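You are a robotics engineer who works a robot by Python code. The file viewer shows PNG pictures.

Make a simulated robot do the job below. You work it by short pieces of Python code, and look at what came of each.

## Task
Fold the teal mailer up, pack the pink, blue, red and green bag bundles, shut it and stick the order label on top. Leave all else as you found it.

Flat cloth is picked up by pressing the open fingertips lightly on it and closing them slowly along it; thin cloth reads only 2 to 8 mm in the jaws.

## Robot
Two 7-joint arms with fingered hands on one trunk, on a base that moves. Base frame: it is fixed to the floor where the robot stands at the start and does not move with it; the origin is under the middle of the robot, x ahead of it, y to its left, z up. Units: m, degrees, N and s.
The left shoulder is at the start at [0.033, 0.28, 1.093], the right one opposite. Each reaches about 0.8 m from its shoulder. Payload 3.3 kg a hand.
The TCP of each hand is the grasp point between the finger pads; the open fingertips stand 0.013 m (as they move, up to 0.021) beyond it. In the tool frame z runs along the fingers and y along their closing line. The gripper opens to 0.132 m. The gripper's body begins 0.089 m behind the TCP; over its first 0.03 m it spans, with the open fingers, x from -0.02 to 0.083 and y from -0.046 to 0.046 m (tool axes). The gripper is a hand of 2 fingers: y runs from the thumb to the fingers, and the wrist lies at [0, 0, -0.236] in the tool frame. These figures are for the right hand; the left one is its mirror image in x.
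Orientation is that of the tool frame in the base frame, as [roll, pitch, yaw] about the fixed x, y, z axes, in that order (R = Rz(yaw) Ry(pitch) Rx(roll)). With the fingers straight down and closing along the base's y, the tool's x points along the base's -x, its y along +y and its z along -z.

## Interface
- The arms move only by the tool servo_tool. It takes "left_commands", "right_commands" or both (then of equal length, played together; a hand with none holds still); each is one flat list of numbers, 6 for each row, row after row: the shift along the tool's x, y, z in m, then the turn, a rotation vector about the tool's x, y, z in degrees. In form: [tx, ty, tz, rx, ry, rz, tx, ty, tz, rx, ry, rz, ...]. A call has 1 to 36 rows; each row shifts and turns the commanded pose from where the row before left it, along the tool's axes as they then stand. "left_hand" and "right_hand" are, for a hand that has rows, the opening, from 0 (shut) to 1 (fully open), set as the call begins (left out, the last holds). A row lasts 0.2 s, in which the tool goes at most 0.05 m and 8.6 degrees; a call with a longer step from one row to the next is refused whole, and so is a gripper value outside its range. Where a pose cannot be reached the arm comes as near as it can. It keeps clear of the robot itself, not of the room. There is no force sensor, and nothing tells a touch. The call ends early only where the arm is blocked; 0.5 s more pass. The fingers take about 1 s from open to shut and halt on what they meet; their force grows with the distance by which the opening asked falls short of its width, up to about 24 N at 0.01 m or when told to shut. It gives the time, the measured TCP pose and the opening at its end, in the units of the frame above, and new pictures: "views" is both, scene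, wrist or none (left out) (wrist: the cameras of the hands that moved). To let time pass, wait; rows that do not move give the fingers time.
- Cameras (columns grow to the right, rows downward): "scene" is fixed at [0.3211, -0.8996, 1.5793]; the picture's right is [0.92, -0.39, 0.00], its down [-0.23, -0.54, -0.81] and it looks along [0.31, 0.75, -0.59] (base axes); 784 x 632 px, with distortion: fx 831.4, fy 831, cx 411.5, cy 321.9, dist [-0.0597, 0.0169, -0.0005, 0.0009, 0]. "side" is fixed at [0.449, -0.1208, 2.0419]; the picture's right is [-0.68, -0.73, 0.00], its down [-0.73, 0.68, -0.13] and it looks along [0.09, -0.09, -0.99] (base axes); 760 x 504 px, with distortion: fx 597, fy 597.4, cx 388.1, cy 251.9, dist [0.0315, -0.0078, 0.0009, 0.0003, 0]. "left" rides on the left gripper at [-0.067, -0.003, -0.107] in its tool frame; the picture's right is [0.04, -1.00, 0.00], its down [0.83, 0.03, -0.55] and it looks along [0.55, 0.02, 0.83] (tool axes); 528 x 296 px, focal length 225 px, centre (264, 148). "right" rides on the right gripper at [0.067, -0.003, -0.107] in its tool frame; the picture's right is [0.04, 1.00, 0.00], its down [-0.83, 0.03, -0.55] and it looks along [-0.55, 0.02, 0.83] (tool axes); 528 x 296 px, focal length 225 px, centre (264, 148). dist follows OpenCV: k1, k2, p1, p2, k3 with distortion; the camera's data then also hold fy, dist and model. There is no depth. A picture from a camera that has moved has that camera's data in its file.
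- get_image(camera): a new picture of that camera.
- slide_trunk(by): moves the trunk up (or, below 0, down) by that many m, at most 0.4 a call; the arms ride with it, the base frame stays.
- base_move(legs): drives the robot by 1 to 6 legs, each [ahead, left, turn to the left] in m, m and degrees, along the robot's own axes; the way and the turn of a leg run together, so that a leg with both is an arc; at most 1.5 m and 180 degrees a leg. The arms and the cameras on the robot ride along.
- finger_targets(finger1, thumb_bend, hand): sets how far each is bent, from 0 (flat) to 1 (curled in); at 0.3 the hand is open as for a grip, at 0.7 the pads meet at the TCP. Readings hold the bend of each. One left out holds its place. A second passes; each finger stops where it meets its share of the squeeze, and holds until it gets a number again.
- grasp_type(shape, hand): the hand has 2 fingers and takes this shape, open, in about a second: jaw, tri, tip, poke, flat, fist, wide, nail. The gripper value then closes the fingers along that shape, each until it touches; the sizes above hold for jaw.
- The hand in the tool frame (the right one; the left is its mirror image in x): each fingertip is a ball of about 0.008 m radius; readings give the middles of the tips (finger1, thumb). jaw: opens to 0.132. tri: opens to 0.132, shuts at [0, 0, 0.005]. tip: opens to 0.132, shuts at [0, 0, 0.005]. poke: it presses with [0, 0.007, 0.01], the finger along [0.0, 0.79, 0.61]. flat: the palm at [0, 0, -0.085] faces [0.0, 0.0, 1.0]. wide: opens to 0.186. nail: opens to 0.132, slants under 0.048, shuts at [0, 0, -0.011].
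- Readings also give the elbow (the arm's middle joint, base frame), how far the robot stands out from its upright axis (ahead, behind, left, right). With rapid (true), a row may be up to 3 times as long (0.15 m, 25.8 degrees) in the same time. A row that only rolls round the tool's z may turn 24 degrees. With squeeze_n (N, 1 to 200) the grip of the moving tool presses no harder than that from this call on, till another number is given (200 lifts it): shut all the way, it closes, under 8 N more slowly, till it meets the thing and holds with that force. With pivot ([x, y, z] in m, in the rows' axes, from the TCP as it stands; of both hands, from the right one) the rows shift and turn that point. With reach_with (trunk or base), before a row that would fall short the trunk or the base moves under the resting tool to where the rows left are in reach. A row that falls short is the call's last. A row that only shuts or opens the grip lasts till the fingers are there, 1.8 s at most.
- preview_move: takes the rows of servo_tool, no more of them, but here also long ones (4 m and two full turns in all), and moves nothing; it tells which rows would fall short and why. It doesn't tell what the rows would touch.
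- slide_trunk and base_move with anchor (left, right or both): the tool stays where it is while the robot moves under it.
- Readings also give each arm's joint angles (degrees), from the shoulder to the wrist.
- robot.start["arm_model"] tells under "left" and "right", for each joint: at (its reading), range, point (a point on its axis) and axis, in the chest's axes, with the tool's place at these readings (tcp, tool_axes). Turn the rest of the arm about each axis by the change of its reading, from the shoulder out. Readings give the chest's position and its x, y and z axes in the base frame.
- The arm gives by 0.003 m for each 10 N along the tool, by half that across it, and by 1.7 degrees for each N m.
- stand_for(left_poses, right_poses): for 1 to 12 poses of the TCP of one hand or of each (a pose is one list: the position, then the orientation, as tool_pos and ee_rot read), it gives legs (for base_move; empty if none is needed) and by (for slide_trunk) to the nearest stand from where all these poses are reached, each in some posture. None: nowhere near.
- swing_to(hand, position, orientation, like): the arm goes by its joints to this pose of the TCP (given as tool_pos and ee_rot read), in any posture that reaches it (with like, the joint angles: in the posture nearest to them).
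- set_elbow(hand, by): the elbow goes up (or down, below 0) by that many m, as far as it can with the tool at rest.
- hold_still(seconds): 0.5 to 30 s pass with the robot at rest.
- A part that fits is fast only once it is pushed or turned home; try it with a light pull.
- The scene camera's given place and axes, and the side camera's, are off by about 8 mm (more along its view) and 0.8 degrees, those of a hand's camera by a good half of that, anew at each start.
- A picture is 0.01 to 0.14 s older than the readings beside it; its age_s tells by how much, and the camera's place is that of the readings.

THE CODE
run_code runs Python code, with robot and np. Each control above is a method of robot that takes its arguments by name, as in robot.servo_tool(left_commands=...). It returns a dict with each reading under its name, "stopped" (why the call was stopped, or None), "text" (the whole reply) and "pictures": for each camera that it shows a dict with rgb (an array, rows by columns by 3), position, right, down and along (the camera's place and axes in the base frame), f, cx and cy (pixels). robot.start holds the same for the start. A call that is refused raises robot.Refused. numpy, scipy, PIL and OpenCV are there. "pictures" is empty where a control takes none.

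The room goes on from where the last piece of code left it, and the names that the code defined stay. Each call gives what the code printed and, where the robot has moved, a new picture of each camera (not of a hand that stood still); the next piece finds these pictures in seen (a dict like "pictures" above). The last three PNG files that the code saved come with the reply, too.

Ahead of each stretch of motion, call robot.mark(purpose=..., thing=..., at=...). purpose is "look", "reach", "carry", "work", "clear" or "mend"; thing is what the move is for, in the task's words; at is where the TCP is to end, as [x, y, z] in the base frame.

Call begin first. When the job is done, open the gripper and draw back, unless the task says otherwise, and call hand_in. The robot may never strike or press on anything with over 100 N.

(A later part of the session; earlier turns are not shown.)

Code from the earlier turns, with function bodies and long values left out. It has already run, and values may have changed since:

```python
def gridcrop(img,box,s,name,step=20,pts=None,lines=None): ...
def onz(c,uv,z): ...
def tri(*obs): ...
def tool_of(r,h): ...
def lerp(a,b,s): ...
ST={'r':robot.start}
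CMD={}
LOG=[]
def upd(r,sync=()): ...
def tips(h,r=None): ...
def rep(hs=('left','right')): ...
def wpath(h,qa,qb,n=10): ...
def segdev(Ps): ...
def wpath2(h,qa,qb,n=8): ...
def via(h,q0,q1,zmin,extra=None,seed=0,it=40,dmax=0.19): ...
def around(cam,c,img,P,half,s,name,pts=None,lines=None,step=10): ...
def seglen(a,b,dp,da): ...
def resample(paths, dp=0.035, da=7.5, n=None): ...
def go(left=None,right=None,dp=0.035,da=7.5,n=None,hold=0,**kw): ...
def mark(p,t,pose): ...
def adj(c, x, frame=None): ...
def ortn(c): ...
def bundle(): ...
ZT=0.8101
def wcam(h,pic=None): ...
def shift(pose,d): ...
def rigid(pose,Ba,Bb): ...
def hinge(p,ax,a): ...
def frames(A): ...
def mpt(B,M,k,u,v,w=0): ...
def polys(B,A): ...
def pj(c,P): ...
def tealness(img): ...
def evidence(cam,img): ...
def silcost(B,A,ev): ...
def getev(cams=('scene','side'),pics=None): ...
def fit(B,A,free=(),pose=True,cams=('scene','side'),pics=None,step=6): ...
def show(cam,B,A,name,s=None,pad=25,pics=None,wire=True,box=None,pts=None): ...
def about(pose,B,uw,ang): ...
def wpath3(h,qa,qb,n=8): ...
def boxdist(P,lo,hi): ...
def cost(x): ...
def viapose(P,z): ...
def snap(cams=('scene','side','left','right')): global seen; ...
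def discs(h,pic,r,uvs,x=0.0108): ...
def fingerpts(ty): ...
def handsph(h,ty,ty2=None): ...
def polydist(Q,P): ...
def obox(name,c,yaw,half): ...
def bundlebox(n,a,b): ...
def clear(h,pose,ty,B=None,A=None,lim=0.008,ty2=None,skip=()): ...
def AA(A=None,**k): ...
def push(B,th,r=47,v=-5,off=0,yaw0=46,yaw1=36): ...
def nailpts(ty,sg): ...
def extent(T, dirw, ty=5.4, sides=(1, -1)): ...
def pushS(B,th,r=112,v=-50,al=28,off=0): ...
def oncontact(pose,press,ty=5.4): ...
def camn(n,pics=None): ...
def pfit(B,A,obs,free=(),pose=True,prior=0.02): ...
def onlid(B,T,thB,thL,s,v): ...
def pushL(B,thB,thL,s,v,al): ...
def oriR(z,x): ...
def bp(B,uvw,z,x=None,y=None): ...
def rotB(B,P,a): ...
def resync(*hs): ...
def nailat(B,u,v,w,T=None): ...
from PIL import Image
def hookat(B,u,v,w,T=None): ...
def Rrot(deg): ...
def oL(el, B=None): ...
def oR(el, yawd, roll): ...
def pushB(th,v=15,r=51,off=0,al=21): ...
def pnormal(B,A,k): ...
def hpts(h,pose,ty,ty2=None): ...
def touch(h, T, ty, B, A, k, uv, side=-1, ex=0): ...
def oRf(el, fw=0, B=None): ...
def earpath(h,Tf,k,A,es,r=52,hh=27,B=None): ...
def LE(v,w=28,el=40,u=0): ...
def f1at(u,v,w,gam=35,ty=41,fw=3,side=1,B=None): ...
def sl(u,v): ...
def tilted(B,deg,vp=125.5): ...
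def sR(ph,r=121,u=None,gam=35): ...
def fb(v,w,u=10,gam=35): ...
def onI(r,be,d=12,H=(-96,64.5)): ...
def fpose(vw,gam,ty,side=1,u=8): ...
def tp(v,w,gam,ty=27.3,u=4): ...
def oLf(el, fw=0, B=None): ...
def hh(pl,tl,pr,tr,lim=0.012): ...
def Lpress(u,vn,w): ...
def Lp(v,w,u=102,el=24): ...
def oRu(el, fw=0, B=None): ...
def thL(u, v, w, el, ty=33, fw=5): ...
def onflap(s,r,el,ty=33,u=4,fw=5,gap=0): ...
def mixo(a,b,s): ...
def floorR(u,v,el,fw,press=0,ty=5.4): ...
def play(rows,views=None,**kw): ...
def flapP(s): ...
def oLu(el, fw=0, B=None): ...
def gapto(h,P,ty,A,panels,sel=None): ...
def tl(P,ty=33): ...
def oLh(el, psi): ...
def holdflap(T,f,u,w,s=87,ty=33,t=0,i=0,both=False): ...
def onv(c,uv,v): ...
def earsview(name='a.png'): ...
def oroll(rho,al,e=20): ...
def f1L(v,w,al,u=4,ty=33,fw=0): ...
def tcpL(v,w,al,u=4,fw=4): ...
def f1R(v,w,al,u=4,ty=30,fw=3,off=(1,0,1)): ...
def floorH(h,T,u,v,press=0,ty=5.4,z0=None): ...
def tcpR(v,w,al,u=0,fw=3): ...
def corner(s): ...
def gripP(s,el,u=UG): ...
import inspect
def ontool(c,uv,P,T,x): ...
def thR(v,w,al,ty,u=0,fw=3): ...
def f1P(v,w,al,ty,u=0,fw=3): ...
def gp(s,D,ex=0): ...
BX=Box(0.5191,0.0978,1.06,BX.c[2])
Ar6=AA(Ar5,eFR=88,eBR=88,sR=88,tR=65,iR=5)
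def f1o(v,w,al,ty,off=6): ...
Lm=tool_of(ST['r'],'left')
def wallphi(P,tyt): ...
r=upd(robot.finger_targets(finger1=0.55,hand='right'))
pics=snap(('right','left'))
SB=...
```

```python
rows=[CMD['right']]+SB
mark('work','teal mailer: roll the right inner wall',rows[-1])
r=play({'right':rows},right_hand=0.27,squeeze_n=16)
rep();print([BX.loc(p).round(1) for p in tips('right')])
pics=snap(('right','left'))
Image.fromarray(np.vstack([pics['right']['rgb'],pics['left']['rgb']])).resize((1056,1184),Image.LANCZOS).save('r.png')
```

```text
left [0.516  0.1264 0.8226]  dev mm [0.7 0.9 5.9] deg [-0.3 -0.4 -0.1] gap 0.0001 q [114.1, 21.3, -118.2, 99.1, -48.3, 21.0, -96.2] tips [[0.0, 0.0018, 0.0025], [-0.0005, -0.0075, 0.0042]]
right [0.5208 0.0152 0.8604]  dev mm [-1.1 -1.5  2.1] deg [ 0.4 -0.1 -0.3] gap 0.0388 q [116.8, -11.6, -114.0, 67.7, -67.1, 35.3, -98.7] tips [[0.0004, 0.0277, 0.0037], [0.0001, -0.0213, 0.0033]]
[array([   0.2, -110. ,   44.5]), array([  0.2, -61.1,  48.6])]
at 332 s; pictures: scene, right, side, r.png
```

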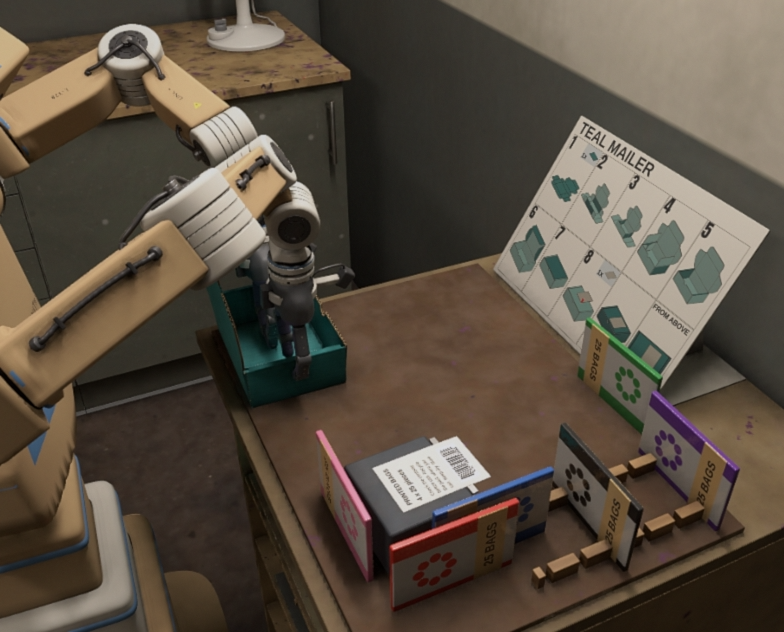

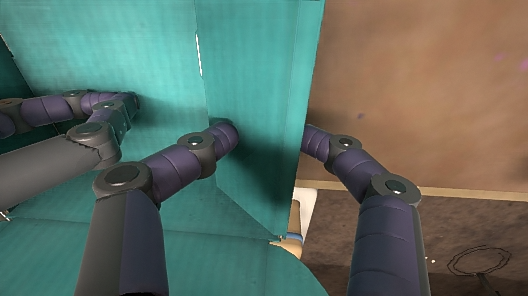

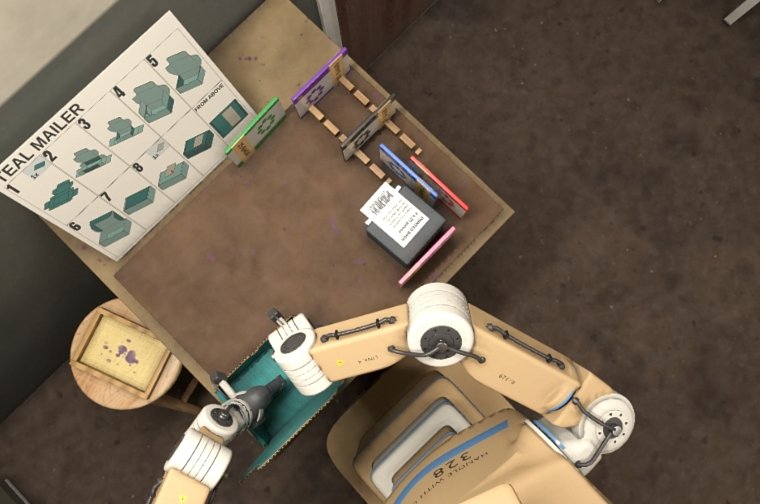

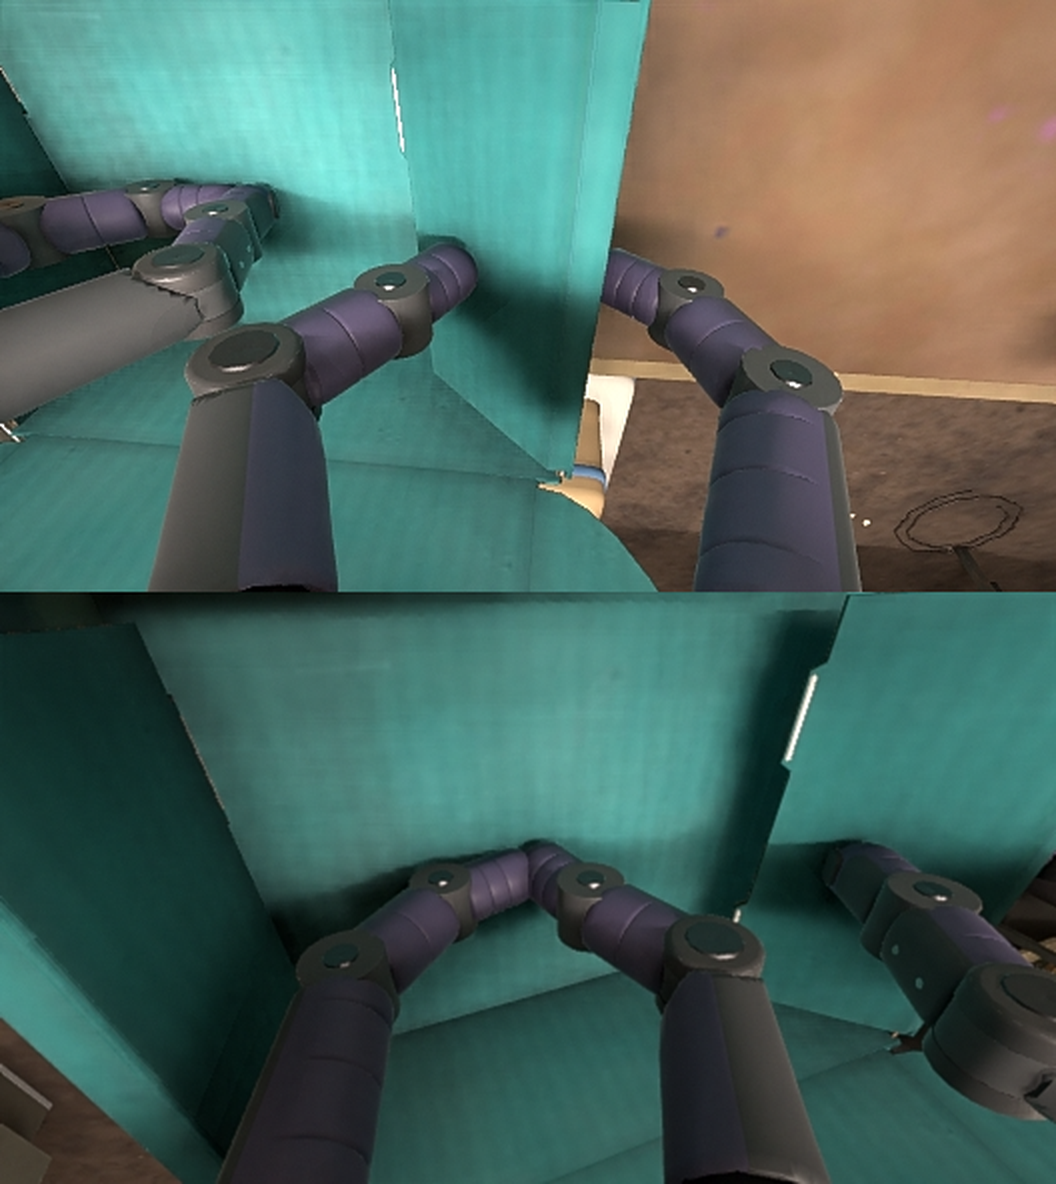

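```python
K=[tcpR(-84,41,87),tcpR(-88.5,26,88)]
mark('work','teal mailer: turn the right inner wall down',K[-1])
r=go(right=K,n=6,hold=0,right_hand=0.17,squeeze_n=16)
rep();print([BX.loc(p).round(1) for p in tips('right')])
pics=snap(('right','left'))
gridcrop(pics['left']['rgb'],(340,0,528,240),5,'l.png',step=10)
gridcrop(pics['right']['rgb'],(190,0,340,280),4,'r.png',step=10)
```

```text
left [0.516  0.1264 0.8226]  dev mm [0.7 0.9 5.9] deg [-0.4 -0.5  0.1] gap 0.0001 q [114.0, 21.2, -118.2, 98.9, -48.3, 21.0, -96.3] tips [[0.0, 0.0018, 0.0025], [-0.0005, -0.0075, 0.0042]]
right [0.5217 0.0078 0.8428]  dev mm [-0.  -1.5  6.7] deg [ 0.7 -0.2 -0. ] gap 0.0309 q [115.0, -12.3, -115.9, 67.3, -66.8, 34.0, -99.0] tips [[-0.0006, 0.0187, 0.0007], [-0.0004, -0.0116, -0.0004]]
[array([   0.3, -108.7,   31.2]), array([  0.6, -78.5,  33.7])]
at 333 s; pictures: scene, right, side, l.png, r.png
```

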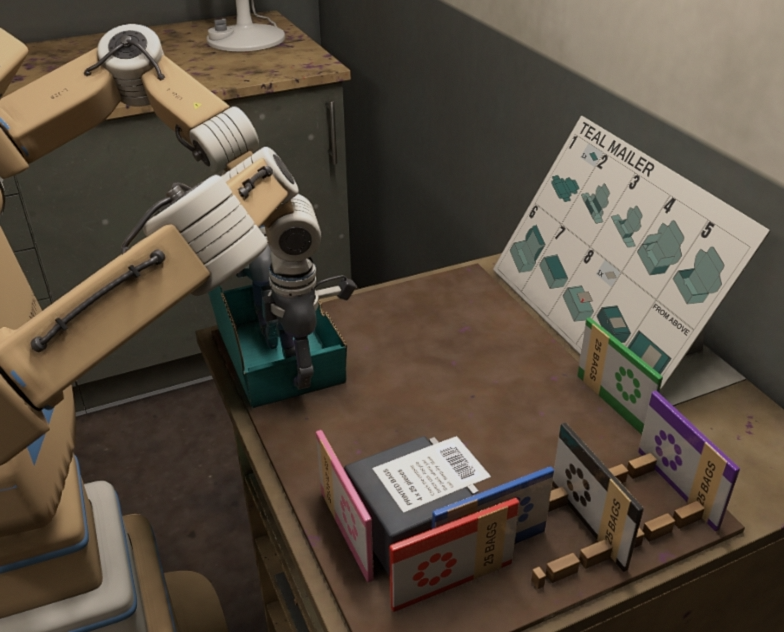

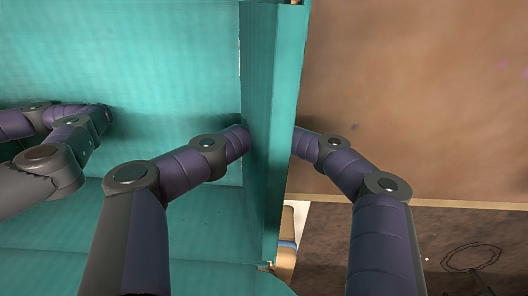

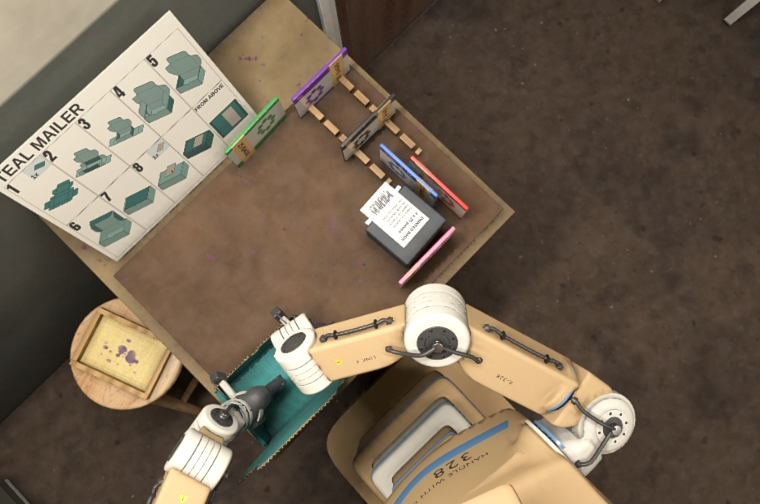

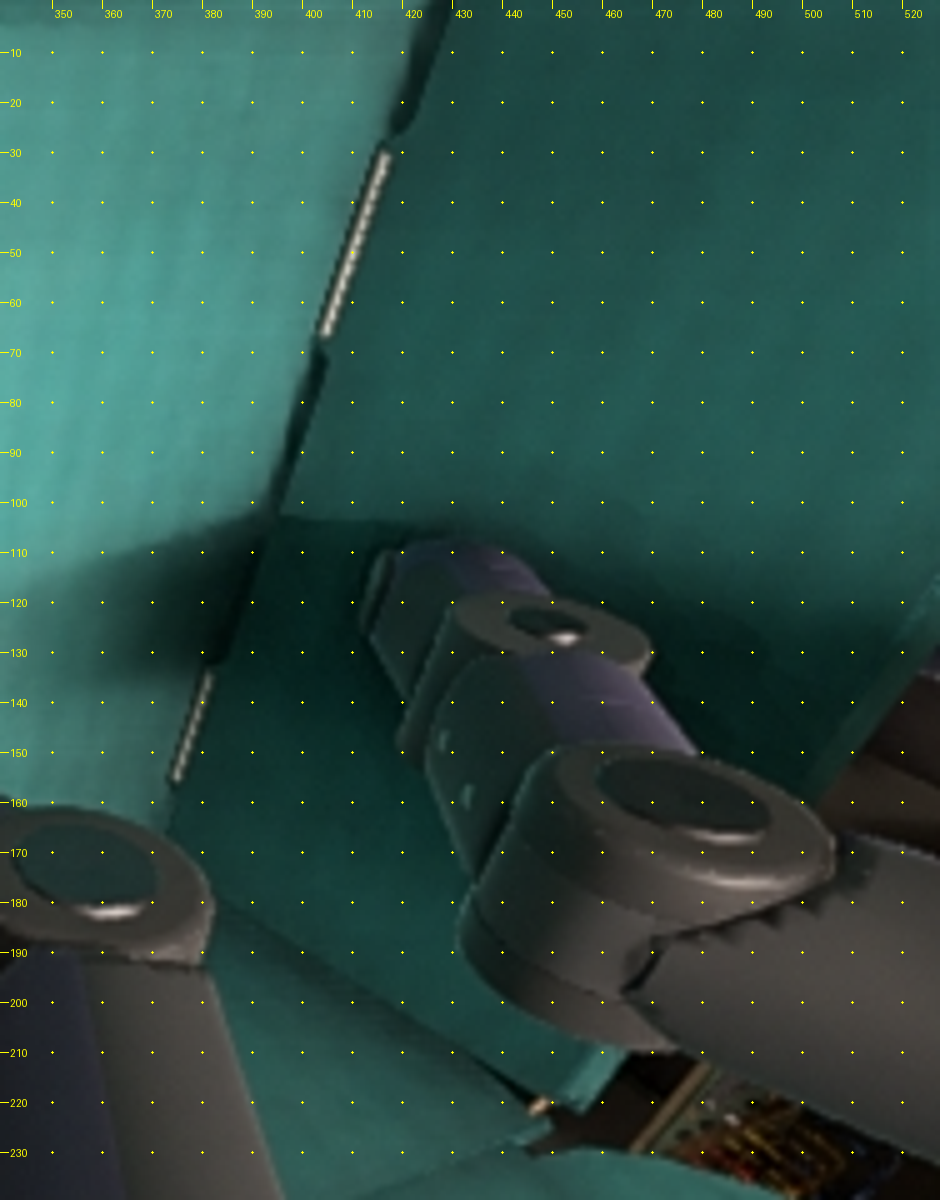

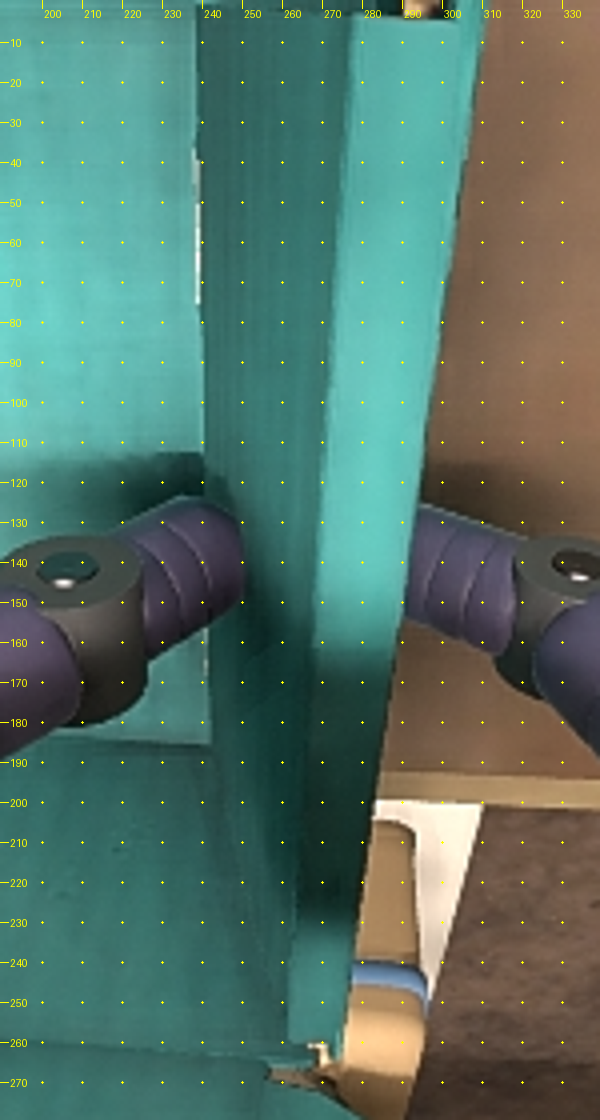

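```python
K=[tcpR(-89.5,35,87),tcpR(-92.5,37.5,83),tcpR(-96,38,81)]
mark('work','teal mailer: press the right inner wall out against the ears',K[-1])
rows=[K[0]]+resample({'right':K},n=6)['right']+[K[-1]]
r=play({'right':rows},right_hand=0,squeeze_n=200)
rep();print([BX.loc(p).round(1) for p in tips('right')])
pics=snap(('right','left'))
gridcrop(pics['left']['rgb'],(340,0,528,240),5,'l.png',step=10)
gridcrop(pics['right']['rgb'],(190,0,340,280),4,'r.png',step=10)
```

```text
left [0.516  0.1264 0.8226]  dev mm [0.7 0.9 5.9] deg [-0.4 -0.3 -0.1] gap 0.0001 q [114.1, 21.4, -118.1, 99.3, -48.3, 20.9, -96.1] tips [[0.0, 0.0018, 0.0025], [-0.0005, -0.0075, 0.0042]]
right [0.5207 0.0025 0.8465]  dev mm [-1.2  0.7 -1.6] deg [ 0.5 -0.1 -0.1] gap 0.0233 q [113.8, -2.5, -111.0, 76.9, -63.1, 28.9, -97.3] tips [[0.0, 0.0151, 0.0025], [0.0001, -0.0131, 0.0026]]
[array([  -0.3, -109.8,   31.4]), array([ -0.2, -82. ,  36. ])]
at 335 s; pictures: scene, right, side, l.png, r.png
```

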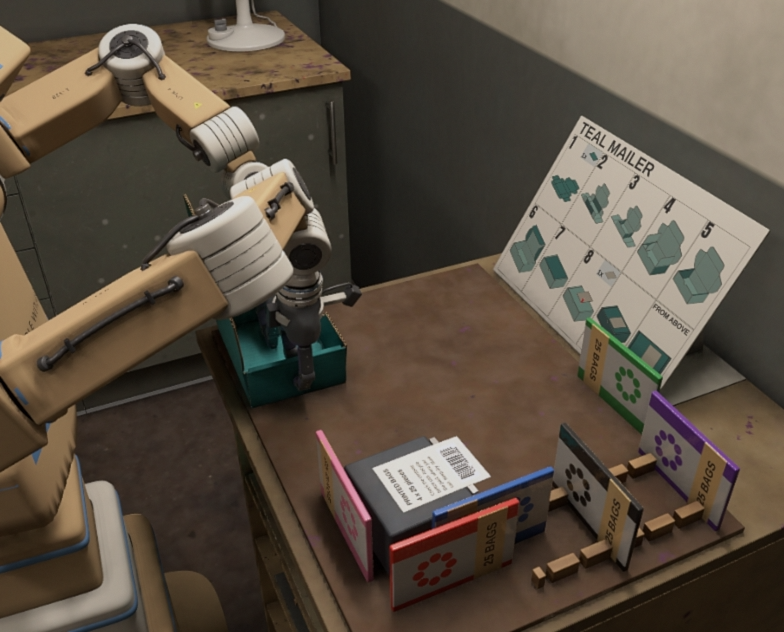

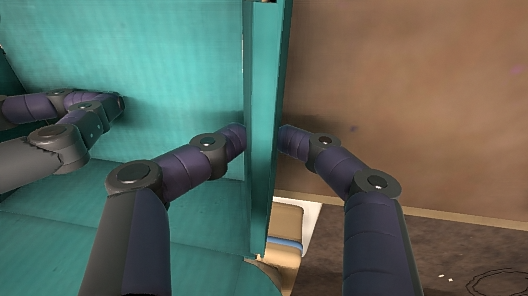

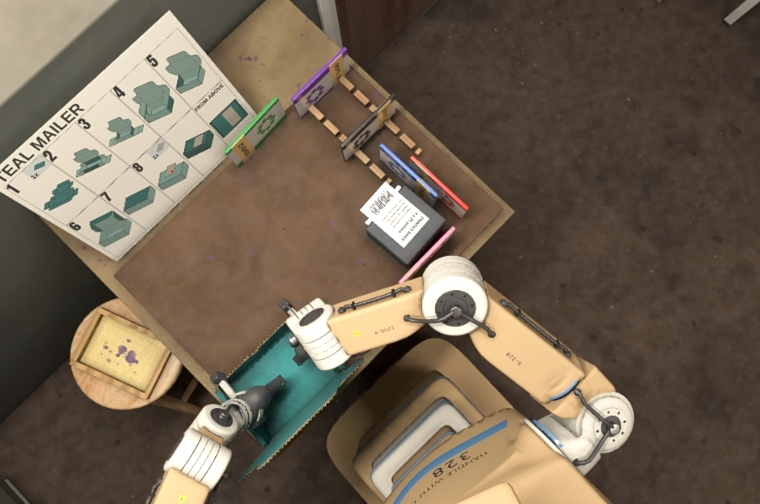

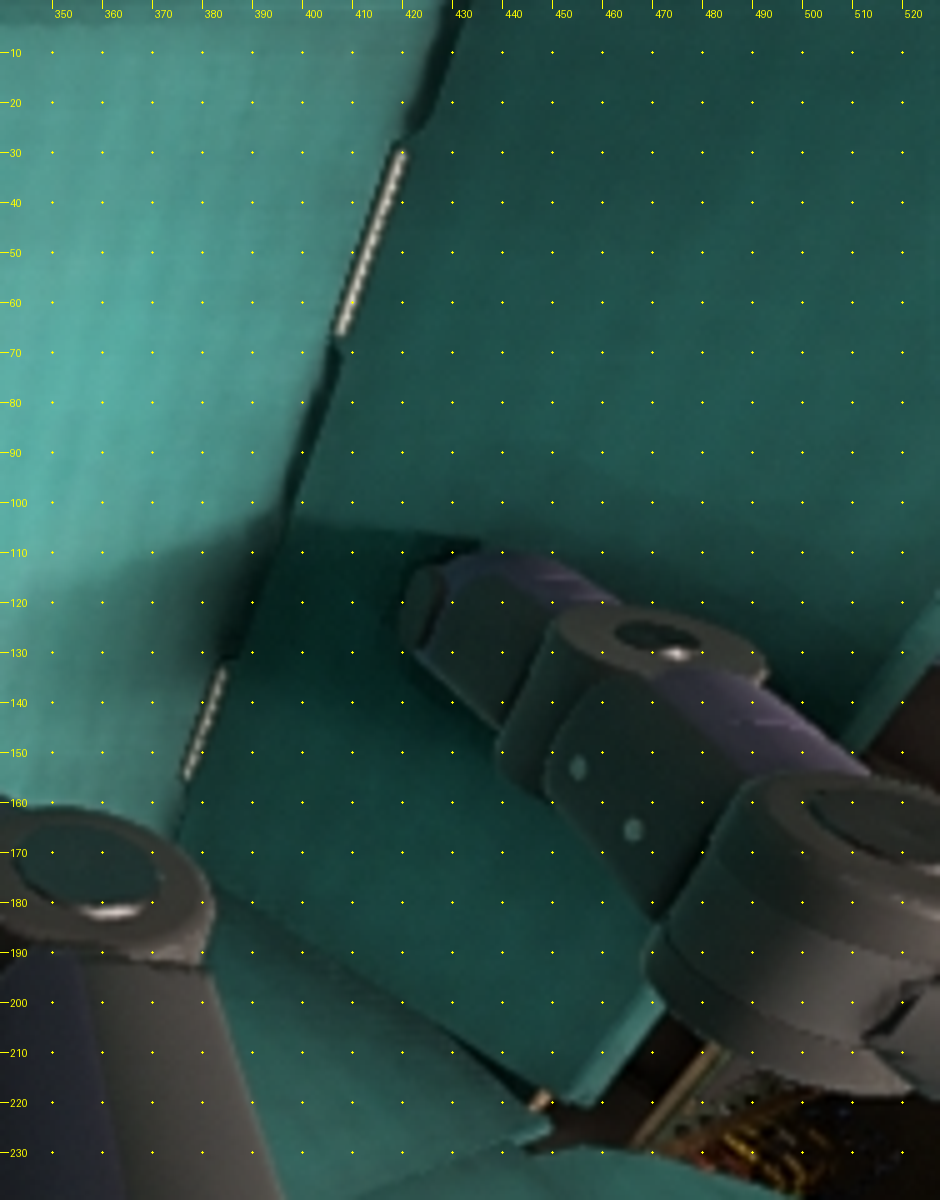

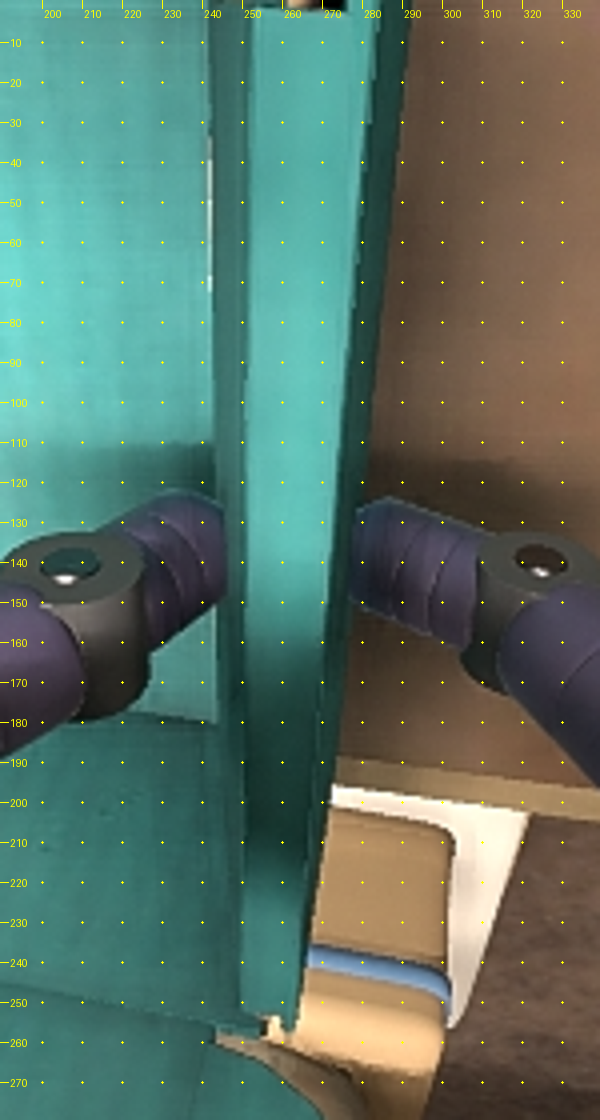

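```python
cl_=wcam('left')
for uv in ((418.5,29),(406,67),(383.5,133),(375.5,156)): print('tab',BX.loc(onz(cl_,uv,ZT+0.001)).round(1))
for uv in ((442,20),(424,67),(402,124),(391.5,151)): print('slot',BX.loc(onz(cl_,uv,ZT)).round(1))
print(len(LOG),type(LOG[-1]))
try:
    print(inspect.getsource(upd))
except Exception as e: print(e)
print(str(LOG[-1])[:600])
```

```text
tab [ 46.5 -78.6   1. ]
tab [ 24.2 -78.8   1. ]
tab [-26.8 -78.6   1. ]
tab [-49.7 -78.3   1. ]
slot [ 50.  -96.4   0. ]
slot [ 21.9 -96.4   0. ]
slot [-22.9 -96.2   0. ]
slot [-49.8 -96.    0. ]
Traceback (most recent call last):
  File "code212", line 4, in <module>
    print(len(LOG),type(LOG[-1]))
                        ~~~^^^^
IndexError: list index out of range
at 335 s; pictures: none, as the robot has not moved
```

```python
K=[tcpR(-98,41,76),tcpR(-99.5,43,71)]
mark('work','teal mailer: press the right inner wall out against the ears',K[-1])
r=go(right=K,n=6,hold=1)
rep();print([BX.loc(p).round(1) for p in tips('right')])
pics=snap(('right','left'))
gridcrop(pics['left']['rgb'],(340,0,528,240),5,'l.png',step=10)
gridcrop(pics['right']['rgb'],(190,0,340,280),4,'r.png',step=10)
```

```text
left [0.5155 0.1251 0.8244]  dev mm [ 0.2 -0.4  7.7] deg [-0.6 -0.3 -0.1] gap 0.0001 q [114.2, 21.5, -118.0, 99.4, -48.3, 21.0, -96.1] tips [[0.0, 0.0018, 0.0025], [-0.0005, -0.0075, 0.0042]]
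right [ 0.52   -0.0013  0.8507]  dev mm [-1.9  0.4 -2.4] deg [ 0.6 -0.  -0.3] gap 0.0196 q [110.5, 8.8, -106.7, 86.2, -57.1, 23.9, -97.1] tips [[0.0002, 0.0129, 0.0029], [-0.0001, -0.0115, 0.002]]
[array([  -0.9, -110.3,   33.5]), array([ -1.1, -87.6,  42.6])]
at 337 s; pictures: scene, right, side, l.png, r.png
```

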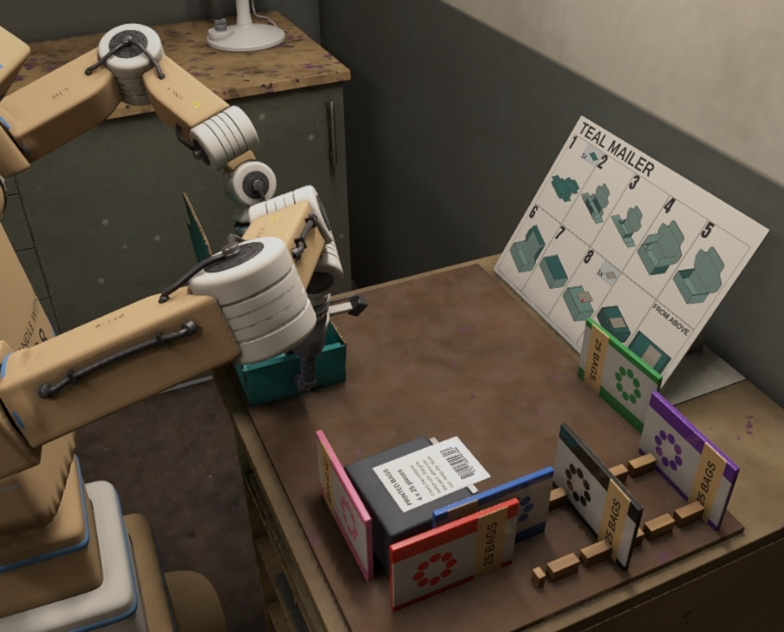

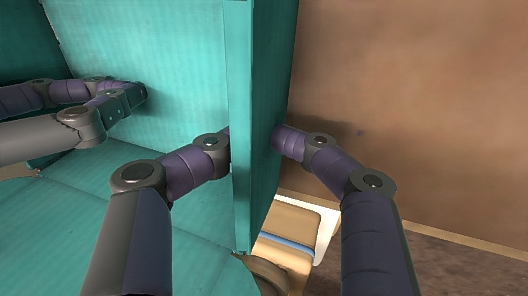

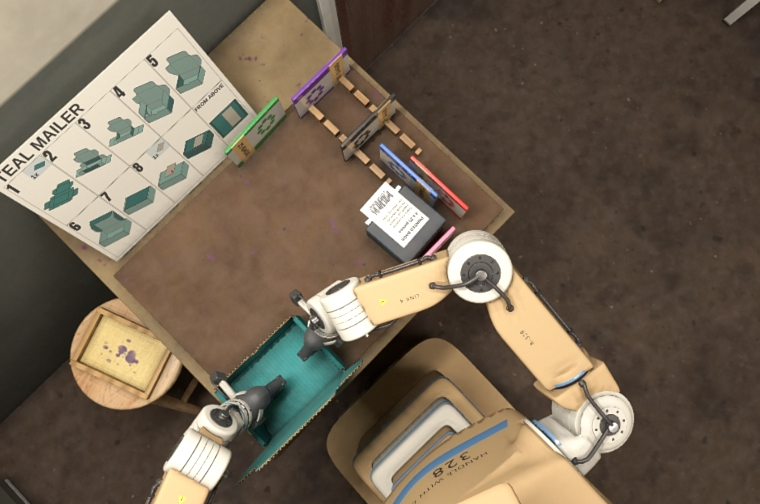

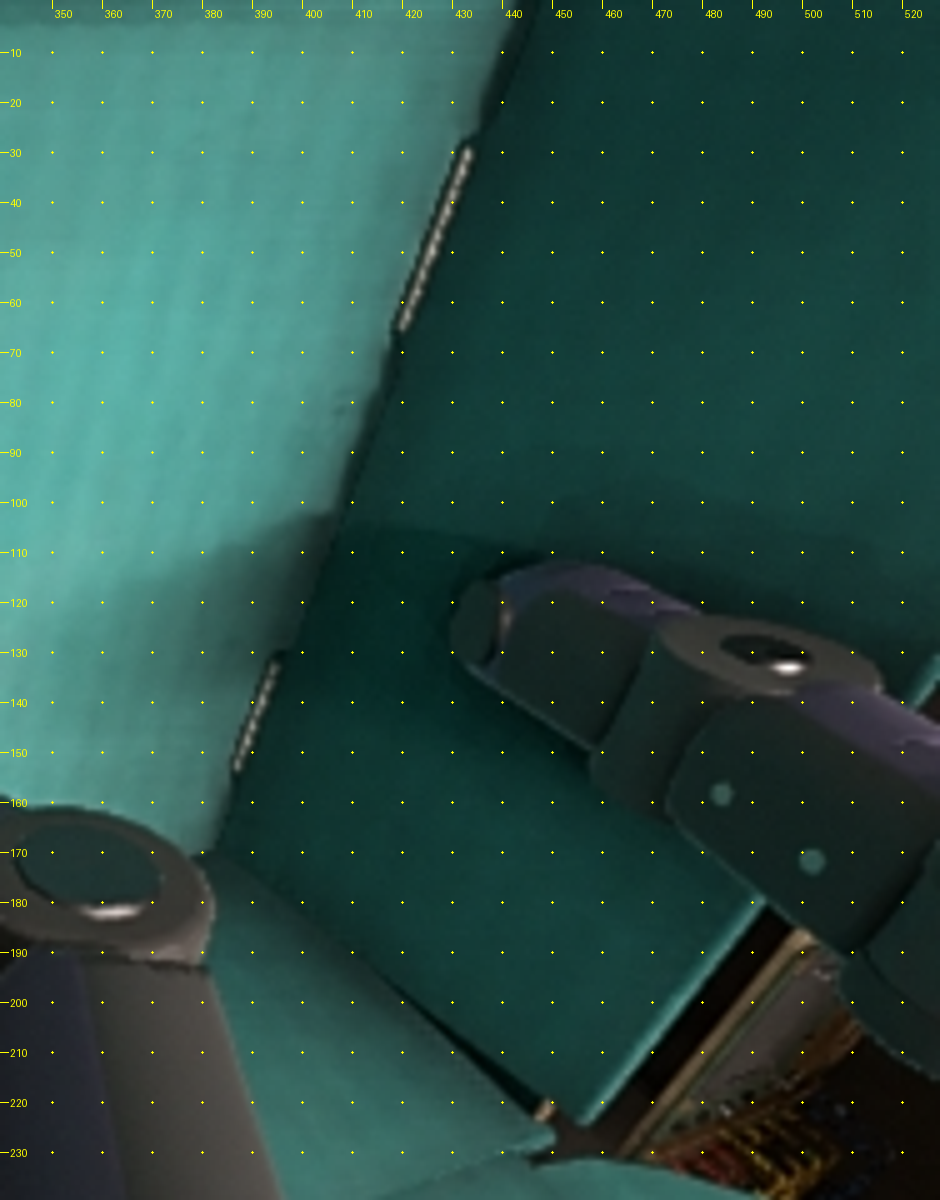

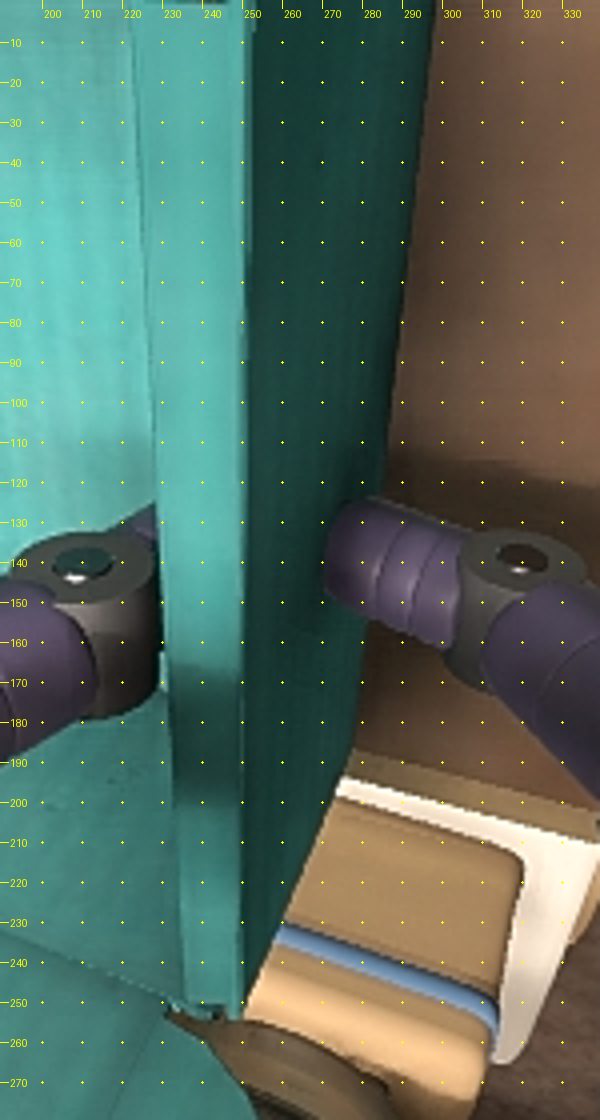

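```python
K=[tcpR(-98,37,77),tcpR(-97.5,30,84),tcpR(-97,18,88)]
mark('work','teal mailer: pinch the right double wall near its foot',K[-1])
rows=[lerp(CMD['right'],K[0],0.5),K[0],K[1],lerp(K[1],K[2],0.55),K[2]]
r=play({'right':rows},right_hand=0.13,squeeze_n=200)
rep();print([BX.loc(p).round(1) for p in tips('right')])
pics=snap(('right','left'))
gridcrop(pics['left']['rgb'],(340,0,528,240),5,'l.png',step=10)
gridcrop(pics['right']['rgb'],(190,0,340,280),4,'r.png',step=10)
```

```text
left [0.5143 0.1259 0.823 ]  dev mm [-1.   0.4  6.3] deg [-0.4 -0.4 -0.1] gap 0.0001 q [114.1, 21.3, -118.1, 99.1, -48.3, 21.0, -96.2] tips [[0.0, 0.0018, 0.0025], [-0.0005, -0.0075, 0.0042]]
right [0.5222 0.0035 0.8315]  dev mm [0.3 2.7 3.4] deg [1.  0.  0.1] gap 0.0195 q [113.6, -10.7, -115.5, 69.4, -66.2, 31.6, -98.7] tips [[0.0004, 0.0159, 0.0037], [0.0003, -0.0114, 0.003]]
[array([   1.6, -110. ,   16.9]), array([  1.5, -82.8,  19. ])]
at 338 s; pictures: scene, right, side, l.png, r.png
```

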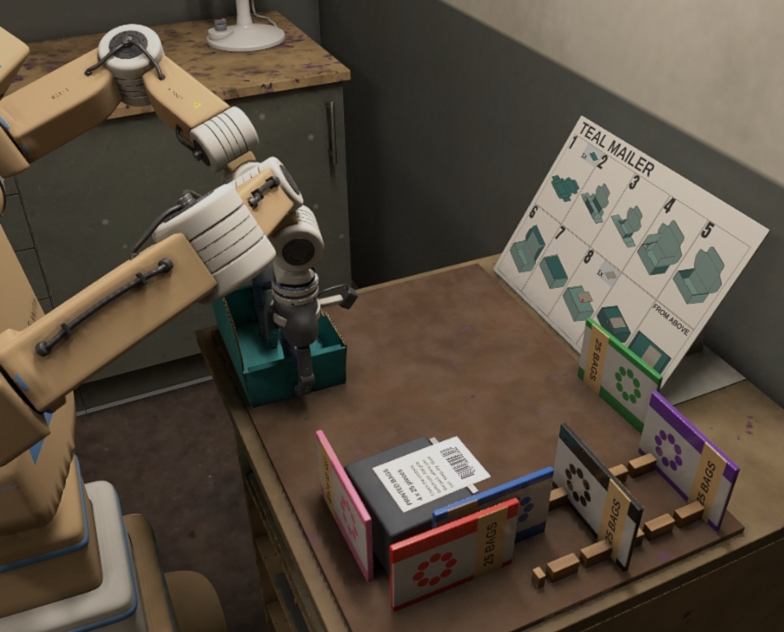

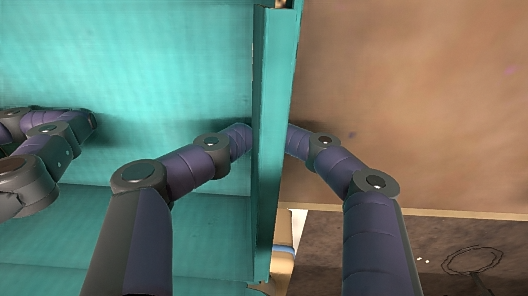

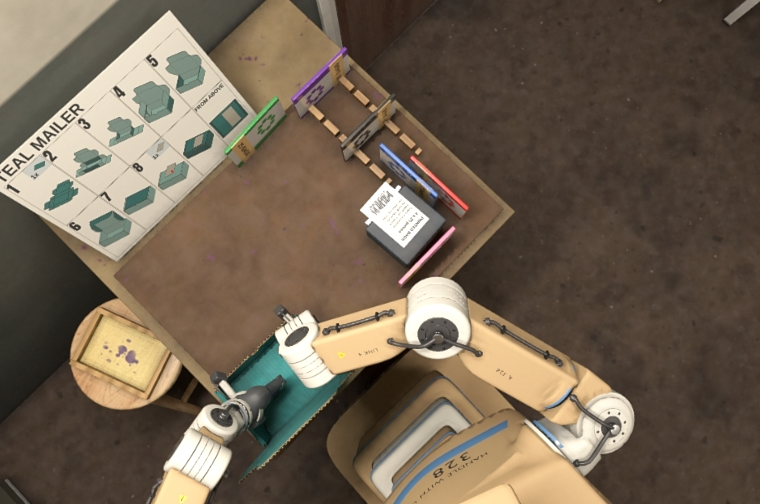

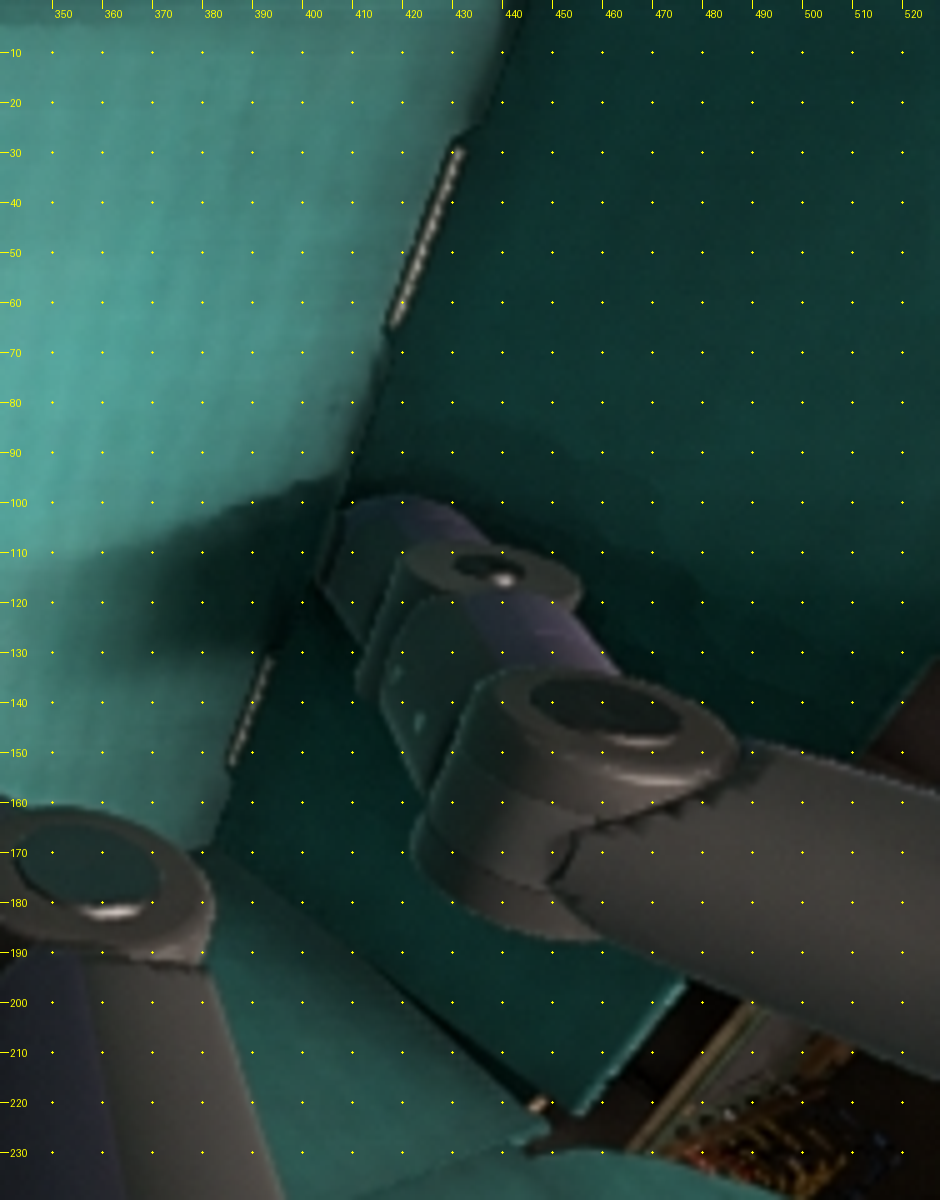

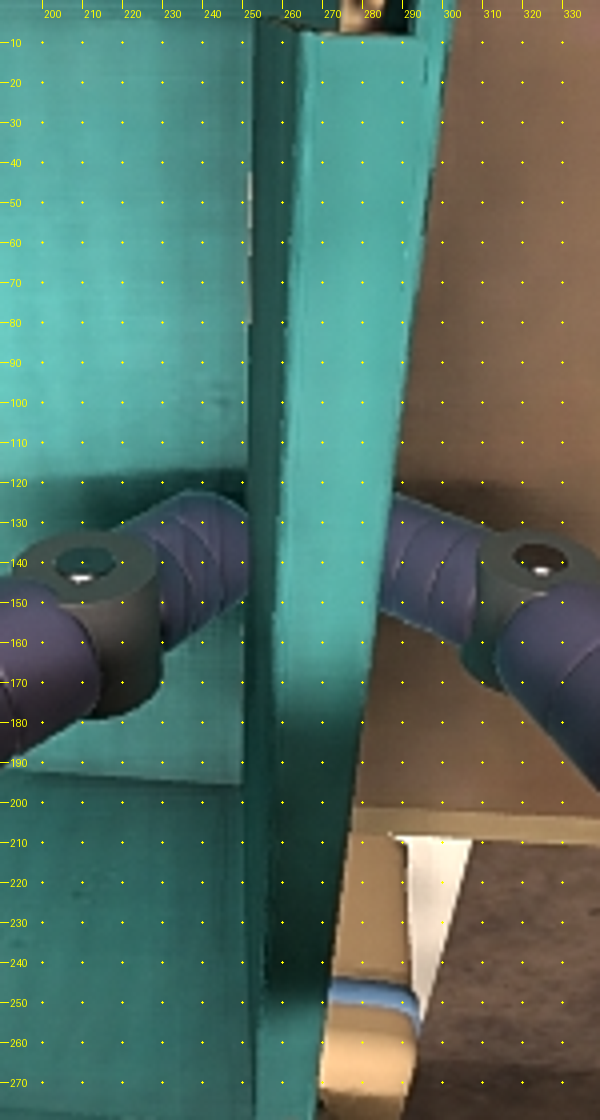

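```python
K=[tcpR(-98.5,23.5,85),tcpR(-100,25,80)]
mark('work','teal mailer: press the right inner wall out against the ears',K[-1])
r=go(right=K,n=5,hold=3,right_hand=0,squeeze_n=200)
rep();print([BX.loc(p).round(1) for p in tips('right')])
pics=snap(('right','left'))
gridcrop(pics['left']['rgb'],(340,0,528,240),5,'l.png',step=10)
gridcrop(pics['right']['rgb'],(190,0,340,280),4,'r.png',step=10)
```

```text
left [0.5145 0.1259 0.8231]  dev mm [-0.8  0.4  6.4] deg [-0.4 -0.4 -0.1] gap 0.0001 q [114.1, 21.4, -118.1, 99.3, -48.3, 20.9, -96.1] tips [[0.0, 0.0018, 0.0025], [-0.0005, -0.0075, 0.0042]]
right [ 0.5216 -0.0009  0.8337]  dev mm [-0.3  1.3 -1.4] deg [ 0.6 -0.2  0.2] gap 0.015 q [111.8, -0.8, -111.0, 78.8, -61.7, 26.1, -97.4] tips [[0.0001, 0.012, 0.0026], [0.0007, -0.0084, 0.001]]
[array([   0.7, -110. ,   18.8]), array([  1.3, -90.3,  24.1])]
at 340 s; pictures: scene, right, side, l.png, r.png
```

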